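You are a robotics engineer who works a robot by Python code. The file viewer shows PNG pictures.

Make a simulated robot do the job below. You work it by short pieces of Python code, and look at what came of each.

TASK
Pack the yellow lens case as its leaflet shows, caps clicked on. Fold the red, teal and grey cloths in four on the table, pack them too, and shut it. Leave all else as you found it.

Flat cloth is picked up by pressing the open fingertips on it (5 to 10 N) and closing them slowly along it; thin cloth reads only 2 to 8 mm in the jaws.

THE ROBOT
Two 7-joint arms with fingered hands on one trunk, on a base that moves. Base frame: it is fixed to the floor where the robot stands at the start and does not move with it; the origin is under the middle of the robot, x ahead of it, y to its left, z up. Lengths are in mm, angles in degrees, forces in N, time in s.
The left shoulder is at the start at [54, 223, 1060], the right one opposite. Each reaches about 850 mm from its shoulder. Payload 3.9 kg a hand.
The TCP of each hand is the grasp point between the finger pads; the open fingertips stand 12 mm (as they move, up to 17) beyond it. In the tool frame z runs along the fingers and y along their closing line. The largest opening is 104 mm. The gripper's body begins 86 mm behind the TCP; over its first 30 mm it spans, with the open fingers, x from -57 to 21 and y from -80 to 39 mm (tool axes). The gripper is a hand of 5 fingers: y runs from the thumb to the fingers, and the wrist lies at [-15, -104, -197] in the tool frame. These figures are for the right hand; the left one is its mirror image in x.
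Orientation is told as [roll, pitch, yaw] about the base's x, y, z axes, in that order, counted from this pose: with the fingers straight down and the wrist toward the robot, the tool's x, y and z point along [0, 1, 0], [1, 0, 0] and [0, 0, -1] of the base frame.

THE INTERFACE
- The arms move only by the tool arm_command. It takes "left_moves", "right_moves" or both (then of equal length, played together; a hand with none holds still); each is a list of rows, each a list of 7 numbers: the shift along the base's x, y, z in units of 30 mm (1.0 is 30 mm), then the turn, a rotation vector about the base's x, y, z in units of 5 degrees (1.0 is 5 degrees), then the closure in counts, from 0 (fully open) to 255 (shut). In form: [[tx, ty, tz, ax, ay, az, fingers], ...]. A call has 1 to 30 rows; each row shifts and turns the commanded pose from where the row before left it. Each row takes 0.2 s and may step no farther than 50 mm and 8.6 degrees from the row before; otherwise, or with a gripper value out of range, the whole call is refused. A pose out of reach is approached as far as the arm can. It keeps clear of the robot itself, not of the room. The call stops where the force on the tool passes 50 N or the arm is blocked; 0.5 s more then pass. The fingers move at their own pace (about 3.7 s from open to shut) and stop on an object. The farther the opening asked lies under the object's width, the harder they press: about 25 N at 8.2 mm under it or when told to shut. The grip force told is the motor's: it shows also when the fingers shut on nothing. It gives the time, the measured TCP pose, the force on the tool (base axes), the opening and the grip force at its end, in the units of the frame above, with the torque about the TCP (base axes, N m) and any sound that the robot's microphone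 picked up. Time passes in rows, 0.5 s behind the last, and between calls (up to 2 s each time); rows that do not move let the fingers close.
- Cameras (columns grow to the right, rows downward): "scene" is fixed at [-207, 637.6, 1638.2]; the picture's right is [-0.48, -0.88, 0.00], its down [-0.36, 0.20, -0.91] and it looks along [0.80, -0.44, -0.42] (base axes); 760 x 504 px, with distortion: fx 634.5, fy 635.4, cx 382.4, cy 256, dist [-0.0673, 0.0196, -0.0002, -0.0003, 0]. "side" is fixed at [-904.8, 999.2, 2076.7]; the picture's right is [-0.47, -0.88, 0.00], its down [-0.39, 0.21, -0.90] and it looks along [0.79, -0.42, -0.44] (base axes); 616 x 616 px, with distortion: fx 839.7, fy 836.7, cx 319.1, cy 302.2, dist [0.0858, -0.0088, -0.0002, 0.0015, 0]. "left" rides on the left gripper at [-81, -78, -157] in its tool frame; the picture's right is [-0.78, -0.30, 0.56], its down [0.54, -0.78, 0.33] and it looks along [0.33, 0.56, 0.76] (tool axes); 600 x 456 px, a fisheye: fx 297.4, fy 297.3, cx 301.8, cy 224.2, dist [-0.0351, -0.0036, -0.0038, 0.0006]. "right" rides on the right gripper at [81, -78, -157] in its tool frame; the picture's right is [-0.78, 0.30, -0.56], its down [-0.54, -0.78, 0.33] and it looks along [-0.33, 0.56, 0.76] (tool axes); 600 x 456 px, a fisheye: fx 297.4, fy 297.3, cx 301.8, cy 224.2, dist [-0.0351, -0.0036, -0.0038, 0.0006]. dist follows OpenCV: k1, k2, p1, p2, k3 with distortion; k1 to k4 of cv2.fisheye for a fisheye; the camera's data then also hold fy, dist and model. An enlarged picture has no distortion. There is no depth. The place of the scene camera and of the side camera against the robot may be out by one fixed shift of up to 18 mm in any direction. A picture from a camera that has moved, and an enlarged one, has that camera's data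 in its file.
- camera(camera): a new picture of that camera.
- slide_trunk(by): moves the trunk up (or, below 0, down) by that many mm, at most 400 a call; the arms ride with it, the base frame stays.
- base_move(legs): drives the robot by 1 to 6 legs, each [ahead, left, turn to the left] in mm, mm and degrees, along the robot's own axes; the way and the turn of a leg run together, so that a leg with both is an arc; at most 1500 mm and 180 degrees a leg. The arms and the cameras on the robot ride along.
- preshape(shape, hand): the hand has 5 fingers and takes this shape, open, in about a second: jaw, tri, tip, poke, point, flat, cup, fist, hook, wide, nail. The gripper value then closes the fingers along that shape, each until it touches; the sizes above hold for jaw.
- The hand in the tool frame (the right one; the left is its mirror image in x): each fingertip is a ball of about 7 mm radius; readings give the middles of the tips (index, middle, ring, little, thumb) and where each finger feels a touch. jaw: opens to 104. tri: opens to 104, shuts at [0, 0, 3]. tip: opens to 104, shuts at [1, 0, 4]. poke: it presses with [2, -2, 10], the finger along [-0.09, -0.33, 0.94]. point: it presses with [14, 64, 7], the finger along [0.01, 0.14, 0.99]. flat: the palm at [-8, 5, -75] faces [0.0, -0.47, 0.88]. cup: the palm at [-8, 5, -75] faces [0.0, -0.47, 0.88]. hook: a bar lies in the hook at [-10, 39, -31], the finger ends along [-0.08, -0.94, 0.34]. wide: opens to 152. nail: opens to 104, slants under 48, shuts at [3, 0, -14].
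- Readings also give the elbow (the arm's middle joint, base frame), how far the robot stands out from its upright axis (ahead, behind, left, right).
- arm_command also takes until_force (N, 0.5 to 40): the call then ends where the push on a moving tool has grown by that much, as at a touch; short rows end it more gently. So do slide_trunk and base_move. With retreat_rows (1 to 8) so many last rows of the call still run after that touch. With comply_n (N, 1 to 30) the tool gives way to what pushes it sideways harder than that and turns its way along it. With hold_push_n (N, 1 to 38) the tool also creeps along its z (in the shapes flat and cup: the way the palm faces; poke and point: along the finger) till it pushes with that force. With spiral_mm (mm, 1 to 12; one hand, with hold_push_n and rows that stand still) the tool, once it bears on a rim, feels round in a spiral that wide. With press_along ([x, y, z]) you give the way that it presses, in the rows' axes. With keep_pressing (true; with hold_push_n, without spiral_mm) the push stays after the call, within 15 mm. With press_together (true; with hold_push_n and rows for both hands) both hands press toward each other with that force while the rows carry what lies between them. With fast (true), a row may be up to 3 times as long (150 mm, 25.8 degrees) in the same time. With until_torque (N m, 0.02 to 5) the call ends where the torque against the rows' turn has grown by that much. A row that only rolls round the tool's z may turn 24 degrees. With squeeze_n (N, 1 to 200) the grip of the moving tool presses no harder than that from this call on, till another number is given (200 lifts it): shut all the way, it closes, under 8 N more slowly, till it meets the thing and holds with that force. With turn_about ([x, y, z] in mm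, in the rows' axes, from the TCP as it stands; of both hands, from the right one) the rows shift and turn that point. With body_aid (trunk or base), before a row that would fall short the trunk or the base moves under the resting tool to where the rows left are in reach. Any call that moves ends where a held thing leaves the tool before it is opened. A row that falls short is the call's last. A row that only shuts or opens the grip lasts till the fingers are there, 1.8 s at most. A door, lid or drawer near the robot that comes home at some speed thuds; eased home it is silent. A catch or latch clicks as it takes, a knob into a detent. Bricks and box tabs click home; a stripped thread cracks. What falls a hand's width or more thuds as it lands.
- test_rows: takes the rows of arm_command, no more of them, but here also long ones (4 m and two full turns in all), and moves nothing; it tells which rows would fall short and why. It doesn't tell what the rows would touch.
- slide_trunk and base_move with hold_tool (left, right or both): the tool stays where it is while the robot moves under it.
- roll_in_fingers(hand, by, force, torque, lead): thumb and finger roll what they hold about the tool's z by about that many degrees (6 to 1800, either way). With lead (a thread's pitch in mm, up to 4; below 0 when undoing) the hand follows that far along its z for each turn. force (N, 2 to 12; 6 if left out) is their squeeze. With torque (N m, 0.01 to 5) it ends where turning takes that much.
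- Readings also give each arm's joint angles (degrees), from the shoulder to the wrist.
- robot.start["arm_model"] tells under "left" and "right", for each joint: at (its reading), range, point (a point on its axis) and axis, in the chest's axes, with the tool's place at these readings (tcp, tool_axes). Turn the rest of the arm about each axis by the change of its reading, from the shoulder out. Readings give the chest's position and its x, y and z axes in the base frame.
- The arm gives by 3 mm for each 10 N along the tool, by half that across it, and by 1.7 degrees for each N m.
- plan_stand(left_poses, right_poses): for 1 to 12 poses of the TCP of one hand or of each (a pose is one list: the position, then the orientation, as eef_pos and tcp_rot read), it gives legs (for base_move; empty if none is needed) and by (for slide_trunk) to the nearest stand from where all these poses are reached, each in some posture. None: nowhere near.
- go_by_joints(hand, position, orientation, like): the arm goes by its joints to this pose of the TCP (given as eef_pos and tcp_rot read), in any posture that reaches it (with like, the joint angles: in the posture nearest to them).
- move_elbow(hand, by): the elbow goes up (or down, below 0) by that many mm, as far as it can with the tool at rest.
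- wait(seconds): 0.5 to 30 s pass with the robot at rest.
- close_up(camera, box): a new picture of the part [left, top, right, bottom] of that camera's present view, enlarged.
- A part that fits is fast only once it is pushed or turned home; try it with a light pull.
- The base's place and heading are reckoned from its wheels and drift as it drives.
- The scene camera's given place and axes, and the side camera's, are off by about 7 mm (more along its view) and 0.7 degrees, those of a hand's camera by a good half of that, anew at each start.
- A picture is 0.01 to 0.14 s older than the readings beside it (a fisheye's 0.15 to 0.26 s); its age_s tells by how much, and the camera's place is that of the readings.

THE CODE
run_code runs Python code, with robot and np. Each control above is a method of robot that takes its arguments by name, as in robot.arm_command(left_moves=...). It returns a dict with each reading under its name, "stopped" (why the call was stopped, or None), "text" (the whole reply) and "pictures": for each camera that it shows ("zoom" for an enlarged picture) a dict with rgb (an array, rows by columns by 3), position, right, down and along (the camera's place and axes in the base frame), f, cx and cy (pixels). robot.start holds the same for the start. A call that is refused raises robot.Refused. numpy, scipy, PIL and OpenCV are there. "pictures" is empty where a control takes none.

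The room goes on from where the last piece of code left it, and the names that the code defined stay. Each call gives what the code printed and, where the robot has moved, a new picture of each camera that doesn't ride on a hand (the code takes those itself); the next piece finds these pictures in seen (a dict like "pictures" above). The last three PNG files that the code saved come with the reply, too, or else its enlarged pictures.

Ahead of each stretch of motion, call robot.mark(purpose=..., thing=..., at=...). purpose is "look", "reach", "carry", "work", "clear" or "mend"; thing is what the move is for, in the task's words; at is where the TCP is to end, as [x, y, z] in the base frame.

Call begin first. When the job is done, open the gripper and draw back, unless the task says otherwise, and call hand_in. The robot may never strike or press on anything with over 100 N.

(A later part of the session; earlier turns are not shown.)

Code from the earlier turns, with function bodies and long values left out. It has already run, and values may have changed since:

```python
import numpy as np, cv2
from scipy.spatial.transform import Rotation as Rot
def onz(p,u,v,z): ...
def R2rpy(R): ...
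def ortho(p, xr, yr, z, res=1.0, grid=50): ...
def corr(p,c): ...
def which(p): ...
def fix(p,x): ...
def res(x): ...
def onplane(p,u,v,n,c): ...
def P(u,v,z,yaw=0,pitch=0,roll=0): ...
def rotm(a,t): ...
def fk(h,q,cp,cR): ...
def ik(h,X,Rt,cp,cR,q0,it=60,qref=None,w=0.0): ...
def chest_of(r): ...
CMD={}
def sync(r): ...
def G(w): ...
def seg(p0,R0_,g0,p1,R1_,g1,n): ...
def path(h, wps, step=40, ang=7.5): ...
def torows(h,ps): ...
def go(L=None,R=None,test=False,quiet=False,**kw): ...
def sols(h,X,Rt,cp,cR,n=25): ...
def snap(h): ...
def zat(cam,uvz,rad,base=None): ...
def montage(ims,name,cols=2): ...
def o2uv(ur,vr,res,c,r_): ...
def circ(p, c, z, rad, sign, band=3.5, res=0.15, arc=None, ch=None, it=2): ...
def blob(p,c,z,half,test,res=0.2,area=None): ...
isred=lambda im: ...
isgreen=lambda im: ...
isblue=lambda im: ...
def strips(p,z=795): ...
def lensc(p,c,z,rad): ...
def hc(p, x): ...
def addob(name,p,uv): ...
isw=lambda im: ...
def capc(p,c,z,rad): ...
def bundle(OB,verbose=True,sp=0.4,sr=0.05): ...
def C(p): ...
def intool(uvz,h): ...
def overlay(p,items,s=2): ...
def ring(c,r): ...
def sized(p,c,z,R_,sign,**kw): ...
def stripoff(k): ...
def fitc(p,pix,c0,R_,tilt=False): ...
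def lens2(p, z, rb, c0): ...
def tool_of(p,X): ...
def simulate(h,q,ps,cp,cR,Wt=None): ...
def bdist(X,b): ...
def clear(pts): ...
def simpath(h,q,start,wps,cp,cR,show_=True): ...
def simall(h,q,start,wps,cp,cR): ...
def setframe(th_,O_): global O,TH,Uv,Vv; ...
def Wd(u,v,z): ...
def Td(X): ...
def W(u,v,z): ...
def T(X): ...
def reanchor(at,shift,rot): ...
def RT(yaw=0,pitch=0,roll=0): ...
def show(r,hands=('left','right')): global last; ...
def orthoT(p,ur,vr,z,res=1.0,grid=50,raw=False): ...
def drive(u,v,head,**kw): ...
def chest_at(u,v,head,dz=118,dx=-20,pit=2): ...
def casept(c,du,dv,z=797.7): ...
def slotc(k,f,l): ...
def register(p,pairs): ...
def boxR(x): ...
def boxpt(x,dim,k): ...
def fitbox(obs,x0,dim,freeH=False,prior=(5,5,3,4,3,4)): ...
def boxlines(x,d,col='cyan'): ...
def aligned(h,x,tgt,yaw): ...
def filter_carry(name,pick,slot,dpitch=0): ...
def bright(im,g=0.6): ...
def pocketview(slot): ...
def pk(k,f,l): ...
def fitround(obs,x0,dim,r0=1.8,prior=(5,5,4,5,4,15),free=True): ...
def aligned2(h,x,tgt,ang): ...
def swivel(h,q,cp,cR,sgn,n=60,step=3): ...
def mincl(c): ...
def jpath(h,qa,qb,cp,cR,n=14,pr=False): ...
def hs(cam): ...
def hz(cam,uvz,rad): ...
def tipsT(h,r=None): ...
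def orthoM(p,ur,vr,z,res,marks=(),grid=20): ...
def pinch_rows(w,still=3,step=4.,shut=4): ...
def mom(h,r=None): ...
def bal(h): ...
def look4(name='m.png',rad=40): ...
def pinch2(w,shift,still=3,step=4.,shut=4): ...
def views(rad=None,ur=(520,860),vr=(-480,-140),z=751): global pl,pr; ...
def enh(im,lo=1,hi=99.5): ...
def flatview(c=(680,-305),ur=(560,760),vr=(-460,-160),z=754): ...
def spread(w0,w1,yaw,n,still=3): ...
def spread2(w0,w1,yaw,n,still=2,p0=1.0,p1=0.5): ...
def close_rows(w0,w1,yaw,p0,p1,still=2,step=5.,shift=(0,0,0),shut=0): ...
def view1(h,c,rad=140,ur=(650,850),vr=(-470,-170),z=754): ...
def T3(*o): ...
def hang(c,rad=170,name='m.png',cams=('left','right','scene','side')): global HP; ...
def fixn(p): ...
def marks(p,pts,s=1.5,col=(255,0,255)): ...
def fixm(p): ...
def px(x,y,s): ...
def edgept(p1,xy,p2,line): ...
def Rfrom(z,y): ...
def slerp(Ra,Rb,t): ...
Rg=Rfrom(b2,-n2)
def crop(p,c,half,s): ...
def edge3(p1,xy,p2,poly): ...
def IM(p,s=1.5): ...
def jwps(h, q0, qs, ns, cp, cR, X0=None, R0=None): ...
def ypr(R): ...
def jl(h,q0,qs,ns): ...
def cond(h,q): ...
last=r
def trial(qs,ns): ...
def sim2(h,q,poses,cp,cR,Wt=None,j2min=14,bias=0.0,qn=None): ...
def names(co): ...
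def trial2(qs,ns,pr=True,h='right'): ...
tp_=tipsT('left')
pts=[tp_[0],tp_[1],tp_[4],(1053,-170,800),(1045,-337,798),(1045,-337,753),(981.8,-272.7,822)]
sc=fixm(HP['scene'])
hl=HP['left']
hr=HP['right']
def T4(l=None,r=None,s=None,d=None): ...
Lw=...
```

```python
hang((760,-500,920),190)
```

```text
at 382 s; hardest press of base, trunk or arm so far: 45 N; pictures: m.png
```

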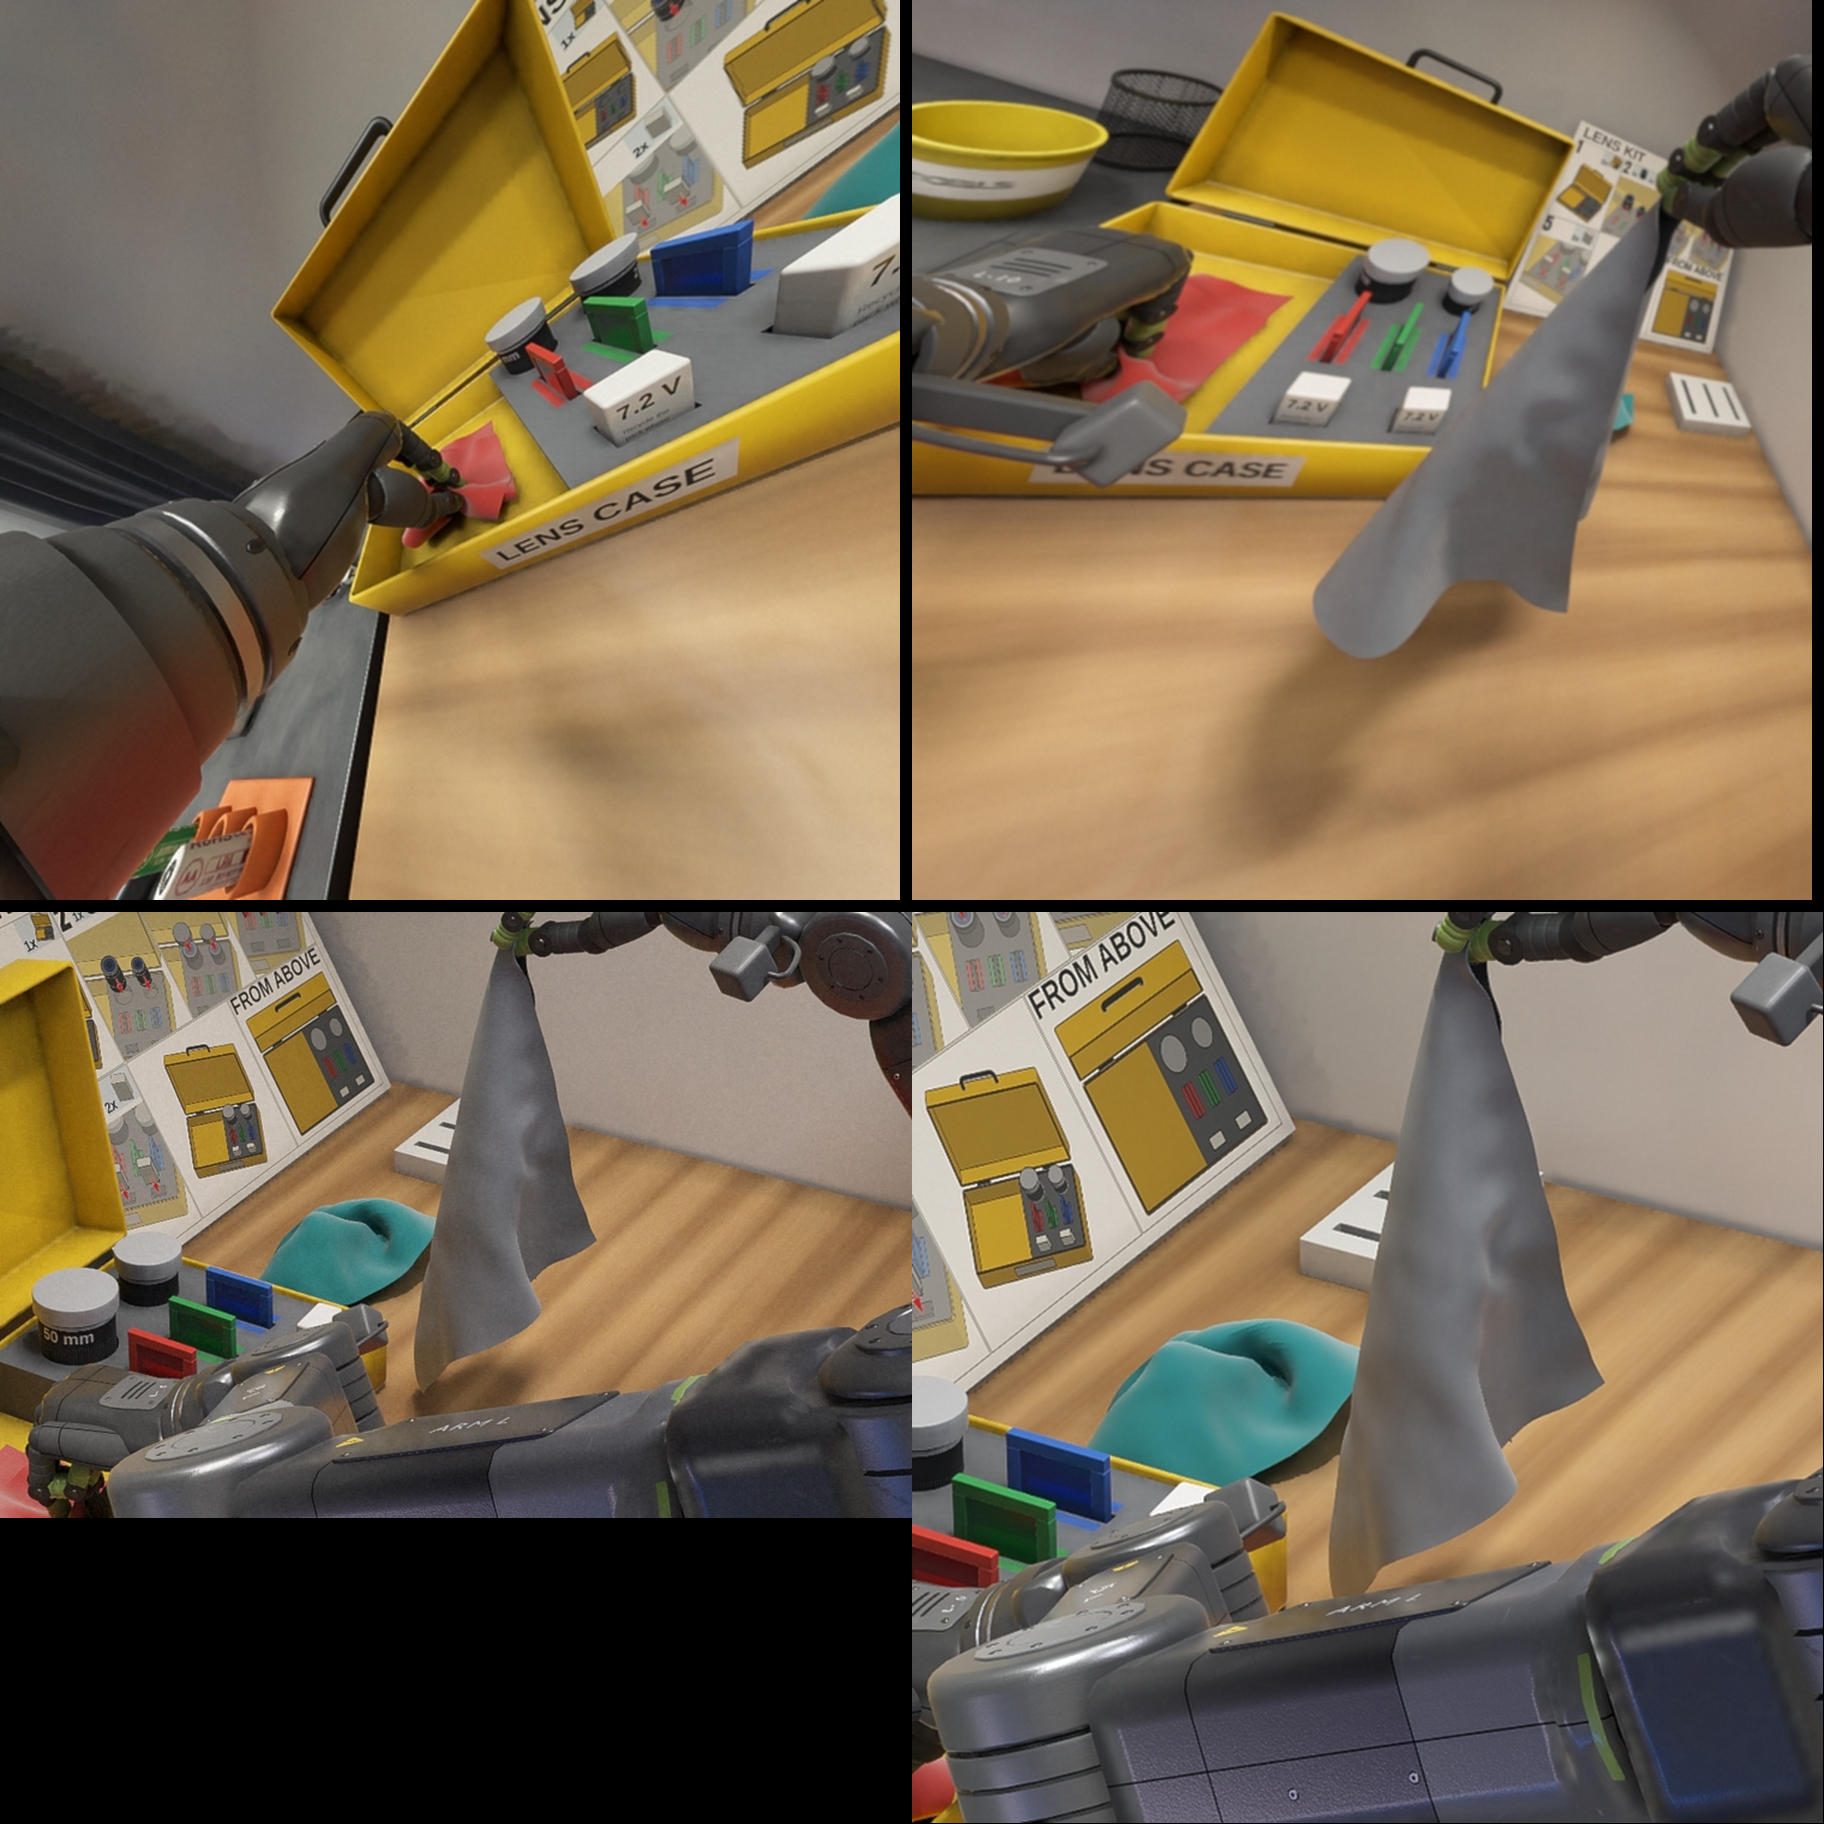

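```python
print('C1',T4(r=(1567,612),s=(596,1240),d=(1605,1382)))
print('edge1 mid',edge3(fixm(HP['side']),px(1535-912,1150-912,1.48),HP['right'],[px(x-912,y,1.5) for x,y in [(1655,260),(1625,380),(1590,480),(1567,612)]]))
low=[px(x-912,y,1.5) for x,y in [(1567,612),(1540,605),(1505,582),(1460,580),(1440,600),(1400,648),(1360,657),(1320,630),(1313,600)]]
for xy in [(1575,1398),(1530,1420),(1505,1440),(1517,1490),(1470,1528),(1400,1560)]:
    print('low',xy,edge3(fixm(HP['side']),px(xy[0]-912,xy[1]-912,1.48),HP['right'],low))
print('bottom',T4(r=(1318,590),s=(424,1393)))
```

```text
C1 (array([ 707.8, -548.4,  880. ]), [0.0, 0.4, 0.4])
edge1 mid (array([ 730.7, -522.4,  996.5]), 0.1)
low (1575, 1398) (array([ 713. , -531.6,  879.2]), 0.1)
low (1530, 1420) (array([ 723.6, -511.7,  875.1]), 0.0)
low (1505, 1440) (array([ 726.1, -494.3,  873.3]), 0.0)
low (1517, 1490) (array([ 749.6, -550.8,  813. ]), 0.1)
low (1470, 1528) (array([ 764. , -535.5,  797.1]), 0.0)
low (1400, 1560) (array([ 742.1, -436.9,  838.6]), 1.2)
bottom (array([ 767.8, -439.6,  800.5]), [3.4, 3.4])
at 382 s; hardest press of base, trunk or arm so far: 45 N; pictures: none, as the robot has not moved
```

```python
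Mt=np.array([Td(np.eye(3)[i]) for i in range(3)]).T   # base->table rotation
def tab(R): return Mt@R
def transp(R):
    Rt=tab(R); z=Rt[:,2]; ax=np.cross(z,[0,0,-1.]); s=np.linalg.norm(ax); ang=np.arctan2(s,-z[2])
    y=Rot.from_rotvec(ax/s*ang).apply(Rt[:,1]); return np.degrees(np.arctan2(-y[1],-y[0]))%360
def Raz(az,el,sup):
    # tool z at azimuth az, elevation el; sup: roll about z from palm-down (thumb below), + = thumb to the left
    R=RT(az,-(90+el),0); return R@Rot.from_euler('z',sup,degrees=True).as_matrix()
print(transp(CMD['right']['R']),transp(Rg),transp(Raz(0,-40,30)),np.round(tab(Raz(0,-40,90)),2))
cp,cR=chest_of(last); qR=np.array(last['right_joint angles']); qL=np.array(last['left_joint angles'])
def runsim(h,wps,**kw):
    cp,cR=chest_of(last); q0_=np.array(last[h+'_joint angles'])
    ps=path(h,wps); s=sim2(h,q0_,[(x[0],x[1]) for x in ps],cp,cR,j2min=kw.get('j2min',11))
    return ps,s
def rep(h,wps,every=3):
    ps,s=runsim(h,wps)
    for i,(x,y) in enumerate(zip(ps,s)):
        if i%every==every-1 or i==len(ps)-1:
            pts=fk(h,y[0],*chest_of(last))[2]
            print(h[0],np.round(T(x[0])).astype(int),'q',np.round(y[0]).astype(int),'elb',np.round(y[1]).astype(int),'wr',np.round(T(pts[5])).astype(int),'err %.3f'%y[2],'cond %.2f'%cond(h,y[0]))
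    return ps,s
for az,el,sup in [(-25,-25,105),(-30,-20,100),(-15,-15,115)]:
    R_=Raz(az,el,sup); print((az,el,sup),'turn',transp(R_)-transp(CMD['right']['R']))
    rep('right',[dict(p=(790,-470,1095),R=R_)],every=5)
```

```text
172.69406651064426 150.85840173732686 150.0 [[ 0.6  0.   0.8]
 [ 0.  -1.   0. ]
 [ 0.8  0.  -0.6]]
(-25, -25, 105) turn -122.69406651064426
r [ 762 -494 1095] q [ 32  11 -25 118 -30 -67  70] elb [ 352 -516  909] wr [ 551 -424 1118] err 0.000 cond 0.41
r [ 775 -483 1095] q [  49   11  -46  106  -38 -100  114] elb [ 420 -528  968] wr [ 600 -349 1134] err 0.000 cond 0.53
r [ 787 -472 1095] q [  70    8  -62   88   -9 -114  159] elb [ 485 -523 1068] wr [ 661 -303 1179] err 0.230 cond 0.50
r [ 790 -470 1095] q [  72    6  -62   85   -5 -114  167] elb [ 492 -515 1080] wr [ 673 -298 1191] err 0.272 cond 0.48
(-30, -20, 100) turn -122.69406651064426
r [ 763 -493 1095] q [ 31  11 -27 117 -35 -65  75] elb [ 348 -514  907] wr [ 553 -418 1108] err 0.000 cond 0.40
r [ 777 -481 1095] q [  50   11  -50  102  -41 -102  121] elb [ 426 -529  975] wr [ 610 -334 1118] err 0.001 cond 0.53
r [ 790 -470 1095] q [  70    4  -63   82  -15 -114  165] elb [ 492 -500 1068] wr [ 679 -282 1166] err 0.277 cond 0.46
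(-15, -15, 115) turn -122.69406651064426
r [ 762 -494 1095] q [ 30  11 -22 118 -24 -62  70] elb [ 343 -515  904] wr [ 546 -440 1116] err 0.000 cond 0.40
r [ 775 -483 1095] q [ 42  11 -38 110 -36 -89 116] elb [ 395 -523  942] wr [ 583 -373 1127] err 0.000 cond 0.50
r [ 787 -472 1095] q [  61   11  -54   98  -16 -114  162] elb [ 459 -537 1025] wr [ 630 -330 1166] err 0.001 cond 0.54
r [ 790 -470 1095] q [  65   11  -57   95   -9 -114  171] elb [ 469 -539 1045] wr [ 640 -325 1176] err 0.065 cond 0.53
at 382 s; hardest press of base, trunk or arm so far: 45 N; pictures: none, as the robot has not moved
```

```python
def body(h,q):
    X,R_,pts,_=fk(h,q,*chest_of(last)); sx=1 if h=='right' else -1
    out=[]
    def add(a,b,r,nm,n=7):
        for t in np.linspace(0,1,n): out.append((a*(1-t)+b*t,r,nm))
    add(pts[1],pts[3],60,'upper'); add(pts[3],pts[5],52,'fore'); add(pts[5],pts[6],45,'wrist',3)
    palm=X+R_@np.array([-17*sx,-10,-80]); add(pts[6],palm,45,'hand',4); add(palm,X+R_@np.array([0,0,-10]),28,'fing',3)
    add(X+R_@np.array([81*sx,-78,-157]),X+R_@np.array([0,-90,-175]),22,'cam',3)
    return out
def armgap(qL_,qR_):
    A=body('left',qL_);B=body('right',qR_)
    return min((round(float(np.linalg.norm(a[0]-b[0])-a[1]-b[1])),a[2],b[2]) for a in A for b in B)
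def low(h,q): return min((round(float(T(a[0])[2]-a[1])),a[2],tuple(int(v) for v in T(a[0])[:2])) for a in body(h,q))
for p,(az,el,sup) in [((790,-440,1095),(-8,-25,102)),((780,-420,1095),(0,-25,105)),((790,-440,1095),(-12,-30,95))]:
    R_=Raz(az,el,sup); turn=transp(R_)-transp(CMD['right']['R']); print(p,(az,el,sup),'turn',turn)
    ps,s=rep('right',[dict(p=p,R=R_)],every=50)
    ax=np.array(p[:2])+12*np.array([np.cos(np.radians(az)),np.sin(np.radians(az))])
    c,s_=np.cos(np.radians(turn)),np.sin(np.radians(turn)); C1=np.r_[ax+np.array([[c,-s_],[s_,c]])@np.array([-49,-43]),p[2]-215]
    for azl in (-45,-60):
        RLg=RT(azl+90,0,-90)
        psl,sl=runsim('left',[dict(p=(885,-254,840)),dict(p=(760,-270,910),R=slerp(CMD['left']['R'],RLg,0.5)),dict(p=tuple(C1),R=RLg)])
        print('   C1',np.round(C1),azl,np.round(tab(RLg)[:,2],2),'qL',np.round(sl[-1][0]),'elb',np.round(sl[-1][1]),armgap(sl[-1][0],s[-1][0]),low('left',sl[-1][0]))
```

```text
(790, -440, 1095) (-8, -25, 102) turn -102.69406651064426
r [ 790 -440 1095] q [  68   11  -60   97   -4 -114  157] elb [ 475 -540 1061] wr [ 630 -311 1185] err 0.070 cond 0.54
   C1 [ 771. -384.  880.] -45 [ 0.7 -0.7 -0. ] qL [ 38.   6. -75.  77. -56. -74. 171.] elb [504. -21. 919.] (114, 'cam', 'fore') (814, 'fore', (557, -315))
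   C1 [ 771. -384.  880.] -60 [ 0.5 -0.9 -0. ] qL [ 30.  12. -62.  83. -63. -49. 171.] elb [480.  20. 901.] (132, 'cam', 'fore') (814, 'fore', (582, -263))
(780, -420, 1095) (0, -25, 105) turn -97.69406651064426
r [ 780 -420 1095] q [  64   11  -56  103   -4 -114  152] elb [ 466 -539 1040] wr [ 606 -315 1190] err 0.019 cond 0.56
   C1 [ 756. -366.  880.] -45 [ 0.7 -0.7 -0. ] qL [ 34.   9. -74.  83. -58. -74. 171.] elb [493.  -2. 910.] (117, 'cam', 'fore') (814, 'fore', (542, -297))
   C1 [ 756. -366.  880.] -60 [ 0.5 -0.9 -0. ] qL [ 28.  15. -63.  88. -62. -50. 171.] elb [473.  41. 898.] (139, 'cam', 'fore') (814, 'fore', (567, -245))
(790, -440, 1095) (-12, -30, 95) turn -99.69406651064426
r [ 790 -440 1095] q [  73   10  -65   94    0 -114  154] elb [ 485 -536 1081] wr [ 641 -300 1189] err 0.146 cond 0.53
   C1 [ 768. -387.  880.] -45 [ 0.7 -0.7 -0. ] qL [ 37.   6. -76.  77. -56. -74. 171.] elb [503. -23. 918.] (120, 'cam', 'fore') (814, 'fore', (554, -317))
   C1 [ 768. -387.  880.] -60 [ 0.5 -0.9 -0. ] qL [ 30.  12. -63.  83. -62. -50. 171.] elb [480.  18. 901.] (136, 'cam', 'fore') (814, 'fore', (578, -266))
at 382 s; hardest press of base, trunk or arm so far: 45 N; pictures: none, as the robot has not moved
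```

```python
for p,(az,el,sup) in [((790,-450,1095),(-10,0,105)),((790,-450,1095),(-20,0,100)),((800,-450,1095),(-25,5,100)),((790,-450,1095),(-10,-10,105)),((790,-450,1095),(0,0,120))]:
    R_=Raz(az,el,sup); turn=transp(R_)-transp(CMD['right']['R']); print(p,(az,el,sup),'turn',turn)
    ps,s=rep('right',[dict(p=p,R=R_)],every=6)
for azl in (-50,-65,-80):
  for rl in (-90,-75):
    RLg=RT(azl+90,0,rl); C1=np.array([775,-390,880])
    psl,sl=runsim('left',[dict(p=(885,-254,840)),dict(p=(760,-270,910),R=slerp(CMD['left']['R'],RLg,0.5)),dict(p=tuple(C1),R=RLg)])
    print(azl,rl,'qL',np.round(sl[-1][0]),round(sl[-1][2],3),'elb',np.round(sl[-1][1]),low('left',sl[-1][0]))
```

```text
(790, -450, 1095) (-10, 0, 105) turn -107.69406651064426
r [ 766 -483 1095] q [ 27  11 -23 117 -30 -55  82] elb [ 331 -511  897] wr [ 548 -434 1094] err 0.000 cond 0.37
r [ 782 -461 1095] q [ 41  11 -45 107 -44 -86 140] elb [ 391 -521  938] wr [ 588 -349 1092] err 0.000 cond 0.48
r [ 790 -450 1095] q [  54   11  -58   99  -32 -103  169] elb [ 438 -531  991] wr [ 614 -313 1108] err 0.000 cond 0.52
(790, -450, 1095) (-20, 0, 100) turn -112.69406651064426
r [ 766 -483 1095] q [ 27  11 -26 116 -39 -56  86] elb [ 330 -510  896] wr [ 551 -421 1084] err 0.001 cond 0.35
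r [ 782 -461 1095] q [ 47  11 -54 101 -48 -96 145] elb [ 414 -525  961] wr [ 606 -323 1080] err 0.000 cond 0.50
r [ 790 -450 1095] q [  65    9  -71   90  -27 -114  171] elb [ 470 -527 1038] wr [ 641 -283 1098] err 0.098 cond 0.49
(800, -450, 1095) (-25, 5, 100) turn -117.69406651064426
r [ 770 -483 1095] q [ 27  11 -27 114 -44 -53  92] elb [ 329 -509  895] wr [ 557 -418 1072] err 0.000 cond 0.34
r [ 790 -461 1095] q [ 51  11 -60  94 -50 -99 153] elb [ 427 -527  976] wr [ 625 -314 1062] err 0.000 cond 0.48
r [ 800 -450 1095] q [  64    5  -71   82  -33 -114  171] elb [ 477 -504 1035] wr [ 666 -271 1080] err 0.168 cond 0.44
(790, -450, 1095) (-10, -10, 105) turn -107.69406651064426
r [ 767 -481 1095] q [ 31  11 -26 117 -31 -64  84] elb [ 347 -514  906] wr [ 552 -420 1108] err 0.000 cond 0.40
r [ 784 -458 1095] q [  50   11  -49  105  -33 -100  142] elb [ 424 -529  973] wr [ 600 -335 1126] err 0.000 cond 0.53
r [ 790 -450 1095] q [  60   11  -58   99  -21 -110  163] elb [ 454 -535 1016] wr [ 619 -313 1142] err 0.000 cond 0.54
(790, -450, 1095) (0, 0, 120) turn -112.69406651064423
r [ 765 -484 1095] q [ 28  11 -20 118 -18 -58  76] elb [ 336 -513  900] wr [ 544 -451 1111] err 0.001 cond 0.40
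r [ 780 -464 1095] q [ 37  11 -35 113 -30 -79 132] elb [ 375 -519  926] wr [ 571 -387 1115] err 0.000 cond 0.46
r [ 790 -450 1095] q [ 47  11 -44 107 -23 -94 167] elb [ 415 -527  962] wr [ 593 -352 1134] err 0.000 cond 0.53
-50 -90 qL [ 36.   8. -71.  78. -58. -66. 171.] 0.27 elb [498. -11. 914.] (814, 'fore', (568, -302))
-50 -75 qL [ 46.  10. -79.  85. -34. -75. 171.] 0.002 elb [540.  -8. 949.] (839, 'hand', (714, -333))
-65 -90 qL [ 29.  12. -59.  82. -64. -40. 171.] 0.232 elb [477.  23. 899.] (814, 'fore', (597, -253))
-65 -75 qL [ 44.  18. -76.  90. -33. -55. 167.] 0.0 elb [541.  38. 950.] (839, 'hand', (731, -320))
-80 -90 qL [ 22.   9. -39.  80. -67.  -8. 171.] 0.104 elb [443.  18. 882.] (813, 'fore', (638, -213))
-80 -75 qL [ 41.  22. -67.  88. -27. -31. 156.] 0.0 elb [532.  66. 945.] (839, 'hand', (750, -311))
at 382 s; hardest press of base, trunk or arm so far: 45 N; pictures: none, as the robot has not moved
```

```python
RRh=Raz(-8,-6,100); pR=(755,-445,1098)
print(transp(RRh)-transp(CMD['right']['R']))
RLg=RT(28,0,-75)
Lw=[dict(p=(905,-256,774),n=1),dict(g=G(24),n=1),dict(p=(897,-256,805),n=2),dict(p=(870,-255,865),R=RT(3,-20,-10),g=G(30),n=3),dict(p=(790,-262,905),R=RT(14,-12,-42),g=G(34),n=5),dict(p=(715,-300,905),R=RLg,n=6)]
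Rw=[dict(n=5),dict(p=pR,R=RRh,n=15)]
psl,sl=rep('left',Lw); psr,sr=rep('right',Rw)
print([armgap(sl[min(i,len(sl)-1)][0],sr[min(i,len(sr)-1)][0]) for i in range(0,20,2)]); print([low('left',x[0]) for x in sl[4::2]])
go(L=Lw,R=Rw,test=True)
```

```text
-100.69406651064425
l [ 901 -256  790] q [ 66  17 -94  66   5 -62  98] elb [ 607   14 1042] wr [ 728 -241  930] err 0.000 cond 0.40
l [ 879 -255  845] q [ 69  25 -91  82  10 -67  99] elb [ 614   54 1063] wr [ 711 -224  989] err 0.000 cond 0.45
l [ 838 -258  881] q [ 66  33 -85  97   9 -66 109] elb [ 602  102 1060] wr [ 674 -189 1017] err 0.000 cond 0.45
l [ 790 -262  905] q [ 59  40 -80 110   2 -63 125] elb [ 576  143 1040] wr [ 629 -155 1017] err 0.000 cond 0.43
l [ 753 -281  905] q [ 47  38 -76 114 -16 -64 145] elb [547 141 993] wr [ 580 -160  980] err 0.000 cond 0.41
l [ 715 -300  905] q [ 35  32 -74 114 -35 -65 163] elb [510 125 946] wr [ 532 -177  942] err 0.000 cond 0.39
r [ 750 -504 1095] q [ 29  12  -8 120  11 -57  14] elb [ 338 -524  905] wr [ 530 -508 1138] err 0.000 cond 0.40
r [ 750 -501 1096] q [ 28  11  -9 121   6 -55  23] elb [ 334 -516  900] wr [ 529 -497 1131] err 0.000 cond 0.40
r [ 751 -489 1096] q [ 26  11 -17 121 -15 -55  55] elb [ 325 -511  894] wr [ 530 -459 1112] err 0.000 cond 0.39
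r [ 752 -477 1097] q [ 28  11 -26 120 -32 -63  86] elb [ 332 -510  897] wr [ 537 -418 1101] err 0.001 cond 0.38
r [ 753 -465 1097] q [ 33  11 -36 117 -42 -77 113] elb [ 356 -514  911] wr [ 548 -375 1101] err 0.000 cond 0.43
r [ 754 -453 1098] q [ 42  11 -46 112 -41 -95 137] elb [ 394 -521  941] wr [ 564 -336 1110] err 0.000 cond 0.51
r [ 755 -445 1098] q [  50   11  -54  109  -35 -107  154] elb [ 423 -527  971] wr [ 576 -313 1122] err 0.000 cond 0.54
[(223, 'cam', 'fing'), (211, 'cam', 'fing'), (185, 'cam', 'fing'), (161, 'cam', 'fing'), (160, 'cam', 'cam'), (145, 'cam', 'cam'), (132, 'cam', 'fore'), (101, 'cam', 'fore'), (77, 'cam', 'fore'), (65, 'cam', 'fore')]
[(806, 'fing', (884, -255)), (846, 'fing', (866, -253)), (862, 'fing', (834, -254)), (877, 'fing', (802, -255)), (884, 'fing', (774, -261)), (882, 'fing', (748, -273)), (871, 'hand', (682, -225))]
20 rows: every row is in reach
left fingertips at the last pose, as now bent (base frame): [[775.0, 109.0, 914.0], [774.0, 114.0, 895.0], [708.0, 142.0, 898.0], [700.0, 145.0, 887.0], [768.0, 102.0, 903.0]]
right fingertips at the last pose, as now bent (base frame): [[886.0, 7.0, 1107.0], [884.0, 10.0, 1089.0], [815.0, -11.0, 1082.0], [808.0, -11.0, 1071.0], [882.0, 13.0, 1099.0]]
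at 382 s; hardest press of base, trunk or arm so far: 45 N; pictures: scene, side
```

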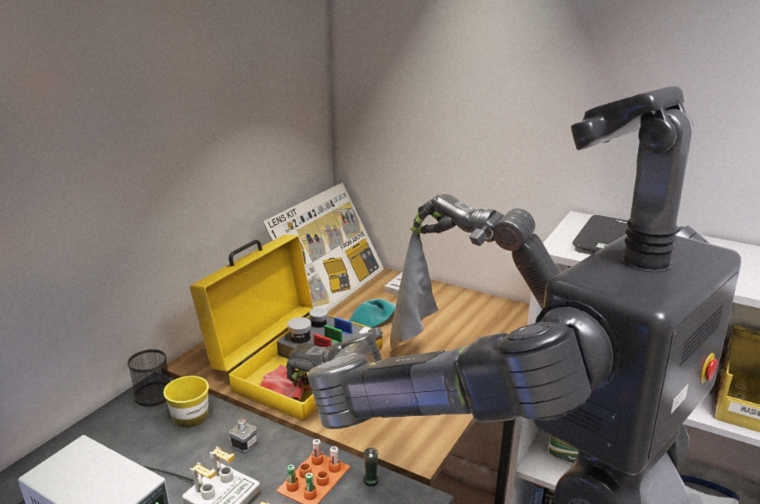

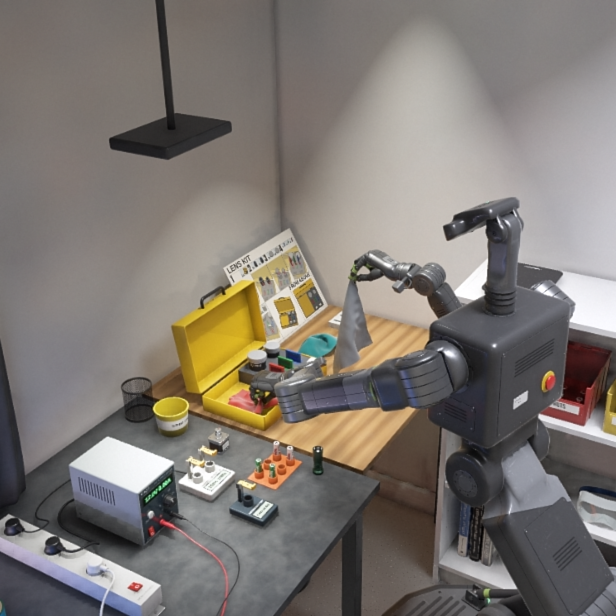

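```python
sd=fixm(seen['side'])
ps_=[np.round(T(onz(sd,*xy,900))) for xy in [(68,470),(133,491),(177,456),(106,436)]]; print(ps_)
assert min(p[0] for p in ps_)>640
robot.mark(purpose='reach',thing='grey cloth',at=[float(x) for x in W(715,-300,905)])
r=go(L=Lw,R=Rw)
hang((745,-420,900),130)
```

```text
[array([1003.,  343.,  900.]), array([830., 323., 900.]), array([828., 180., 900.]), array([1021.,  207.,  900.])]
t 387.4 stopped: 
L UVz [ 715.  -299.2  904.7] ypr [ 27.7   0.3 -75. ] F [-1.3  1.  -0.3] w 32.5 gf 0.0 elb [494. 124. 932.] q [ 31.  31. -68. 114. -35. -63. 159.]
R UVz [ 754.4 -445.5 1098. ] ypr [-99.    9.8  83.8] F [ 0.2 -0.   1. ] w 0.0 gf 19.6 elb [ 377. -398.  909.] q [ 31. -10. -30. 110. -57. -85. 132.]
  > hardest press of base, trunk or arm so far: 45 N
  > stops so far: 1
at 392 s; hardest press of base, trunk or arm so far: 45 N; pictures: scene, side, m.png
```

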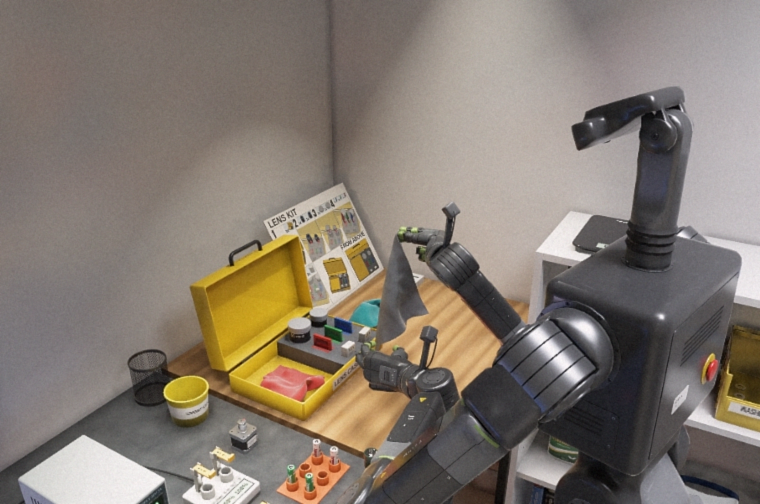

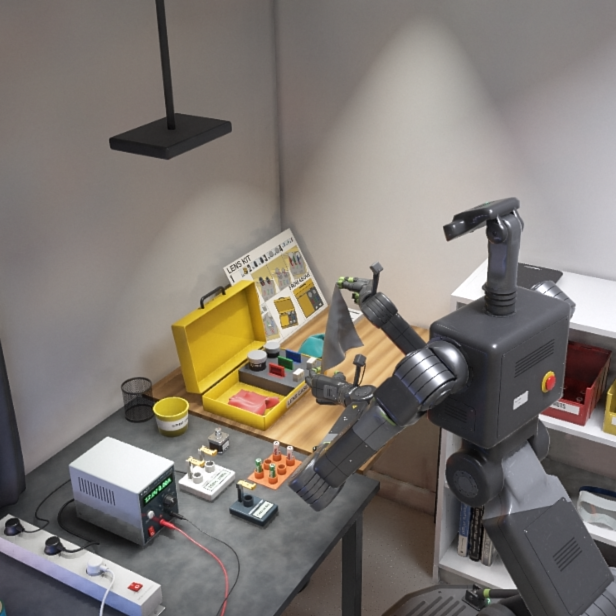

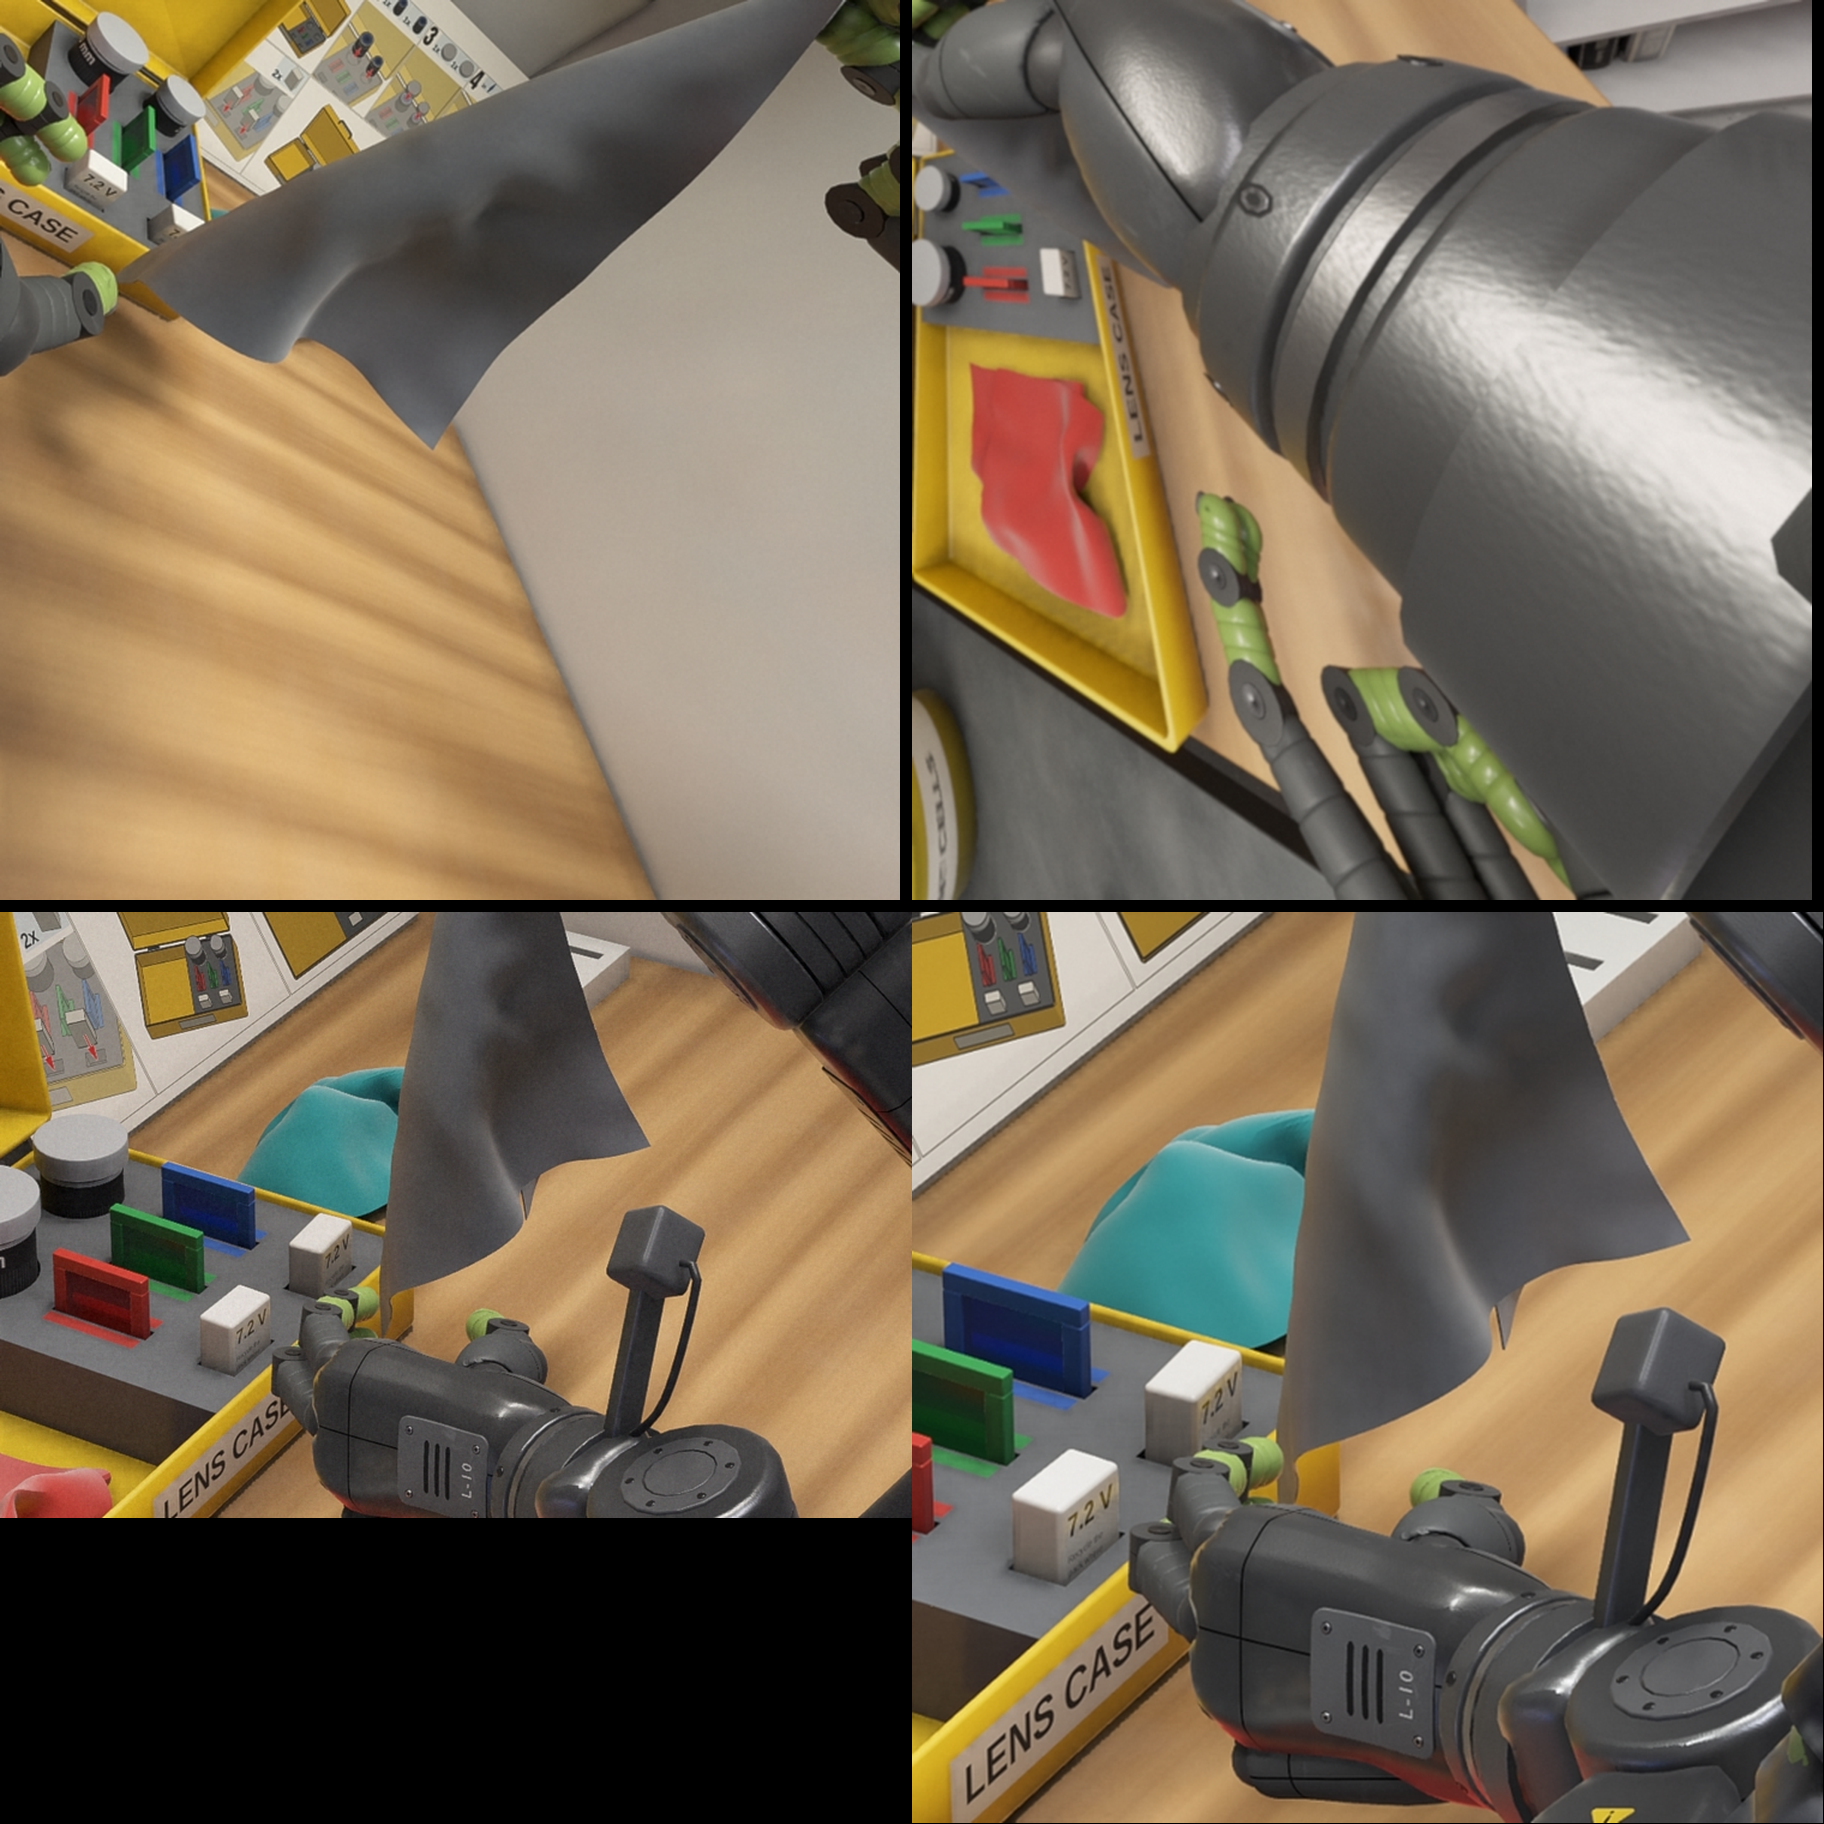

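```python
print('C1',T4(l=(433,448),s=(650,1146),d=(1690,1240)))
sd=fixm(HP['side'])
low=[px(x,y,1.5) for x,y in [(433,448),(390,410),(345,360),(305,340),(275,362),(230,345),(160,300),(125,283)]]
for xy in [(1650,1248),(1600,1258),(1550,1270),(1510,1290),(1480,1365),(1400,1410),(1300,1450)]:
    print('low',xy,edge3(sd,px(xy[0]-912,xy[1]-912,1.48),HP['left'],low))
up=[px(x,y,1.5) for x,y in [(433,448),(470,390),(510,340),(590,275),(700,175),(790,60)]]
for xy in [(1665,1200),(1630,1135),(1590,1030),(1560,925)]:
    print('up',xy,edge3(sd,px(xy[0]-912,xy[1]-912,1.48),HP['left'],up))
print('bottom',T4(l=(122,283),s=(388,1325),d=(1288,1500)))
a=hz('left',(757,-447,1080),45); c=fixm(zat('scene',(757,-447,1070),50)); d_=fixm(zat('side',(757,-447,1070),50)); b=hz('right',(757,-447,1080),45)
montage([IM(a),IM(b),IM(c,1.2),IM(d_,1.48)],'m.png')
```

```text
C1 (array([ 681.5, -435.9,  930.6]), [0.7, 1.3, 1.1])
low (1650, 1248) (array([ 698.2, -442.7,  918.3]), 0.1)
low (1600, 1258) (array([ 713.7, -440.9,  911.2]), 0.1)
low (1550, 1270) (array([ 738.3, -456.1,  892.2]), 0.0)
low (1510, 1290) (array([ 772.4, -493.3,  856.5]), 0.0)
low (1480, 1365) (array([ 808.5, -539.7,  795.4]), 0.0)
low (1400, 1410) (array([ 888.4, -628.6,  707.9]), 0.1)
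low (1300, 1450) (array([1022.2, -788.5,  566.6]), 0.1)
up (1665, 1200) (array([ 683.4, -422.9,  948.3]), 0.0)
up (1630, 1135) (array([ 692. , -417.3,  969.4]), 0.1)
up (1590, 1030) (array([ 692.9, -393.9, 1013.7]), 0.0)
up (1560, 925) (array([ 709.5, -405.6, 1036.7]), 0.1)
bottom (array([ 789.7, -400.7,  821.3]), [7.3, 2.6, 5.4])
at 392 s; hardest press of base, trunk or arm so far: 45 N; pictures: m.png
```

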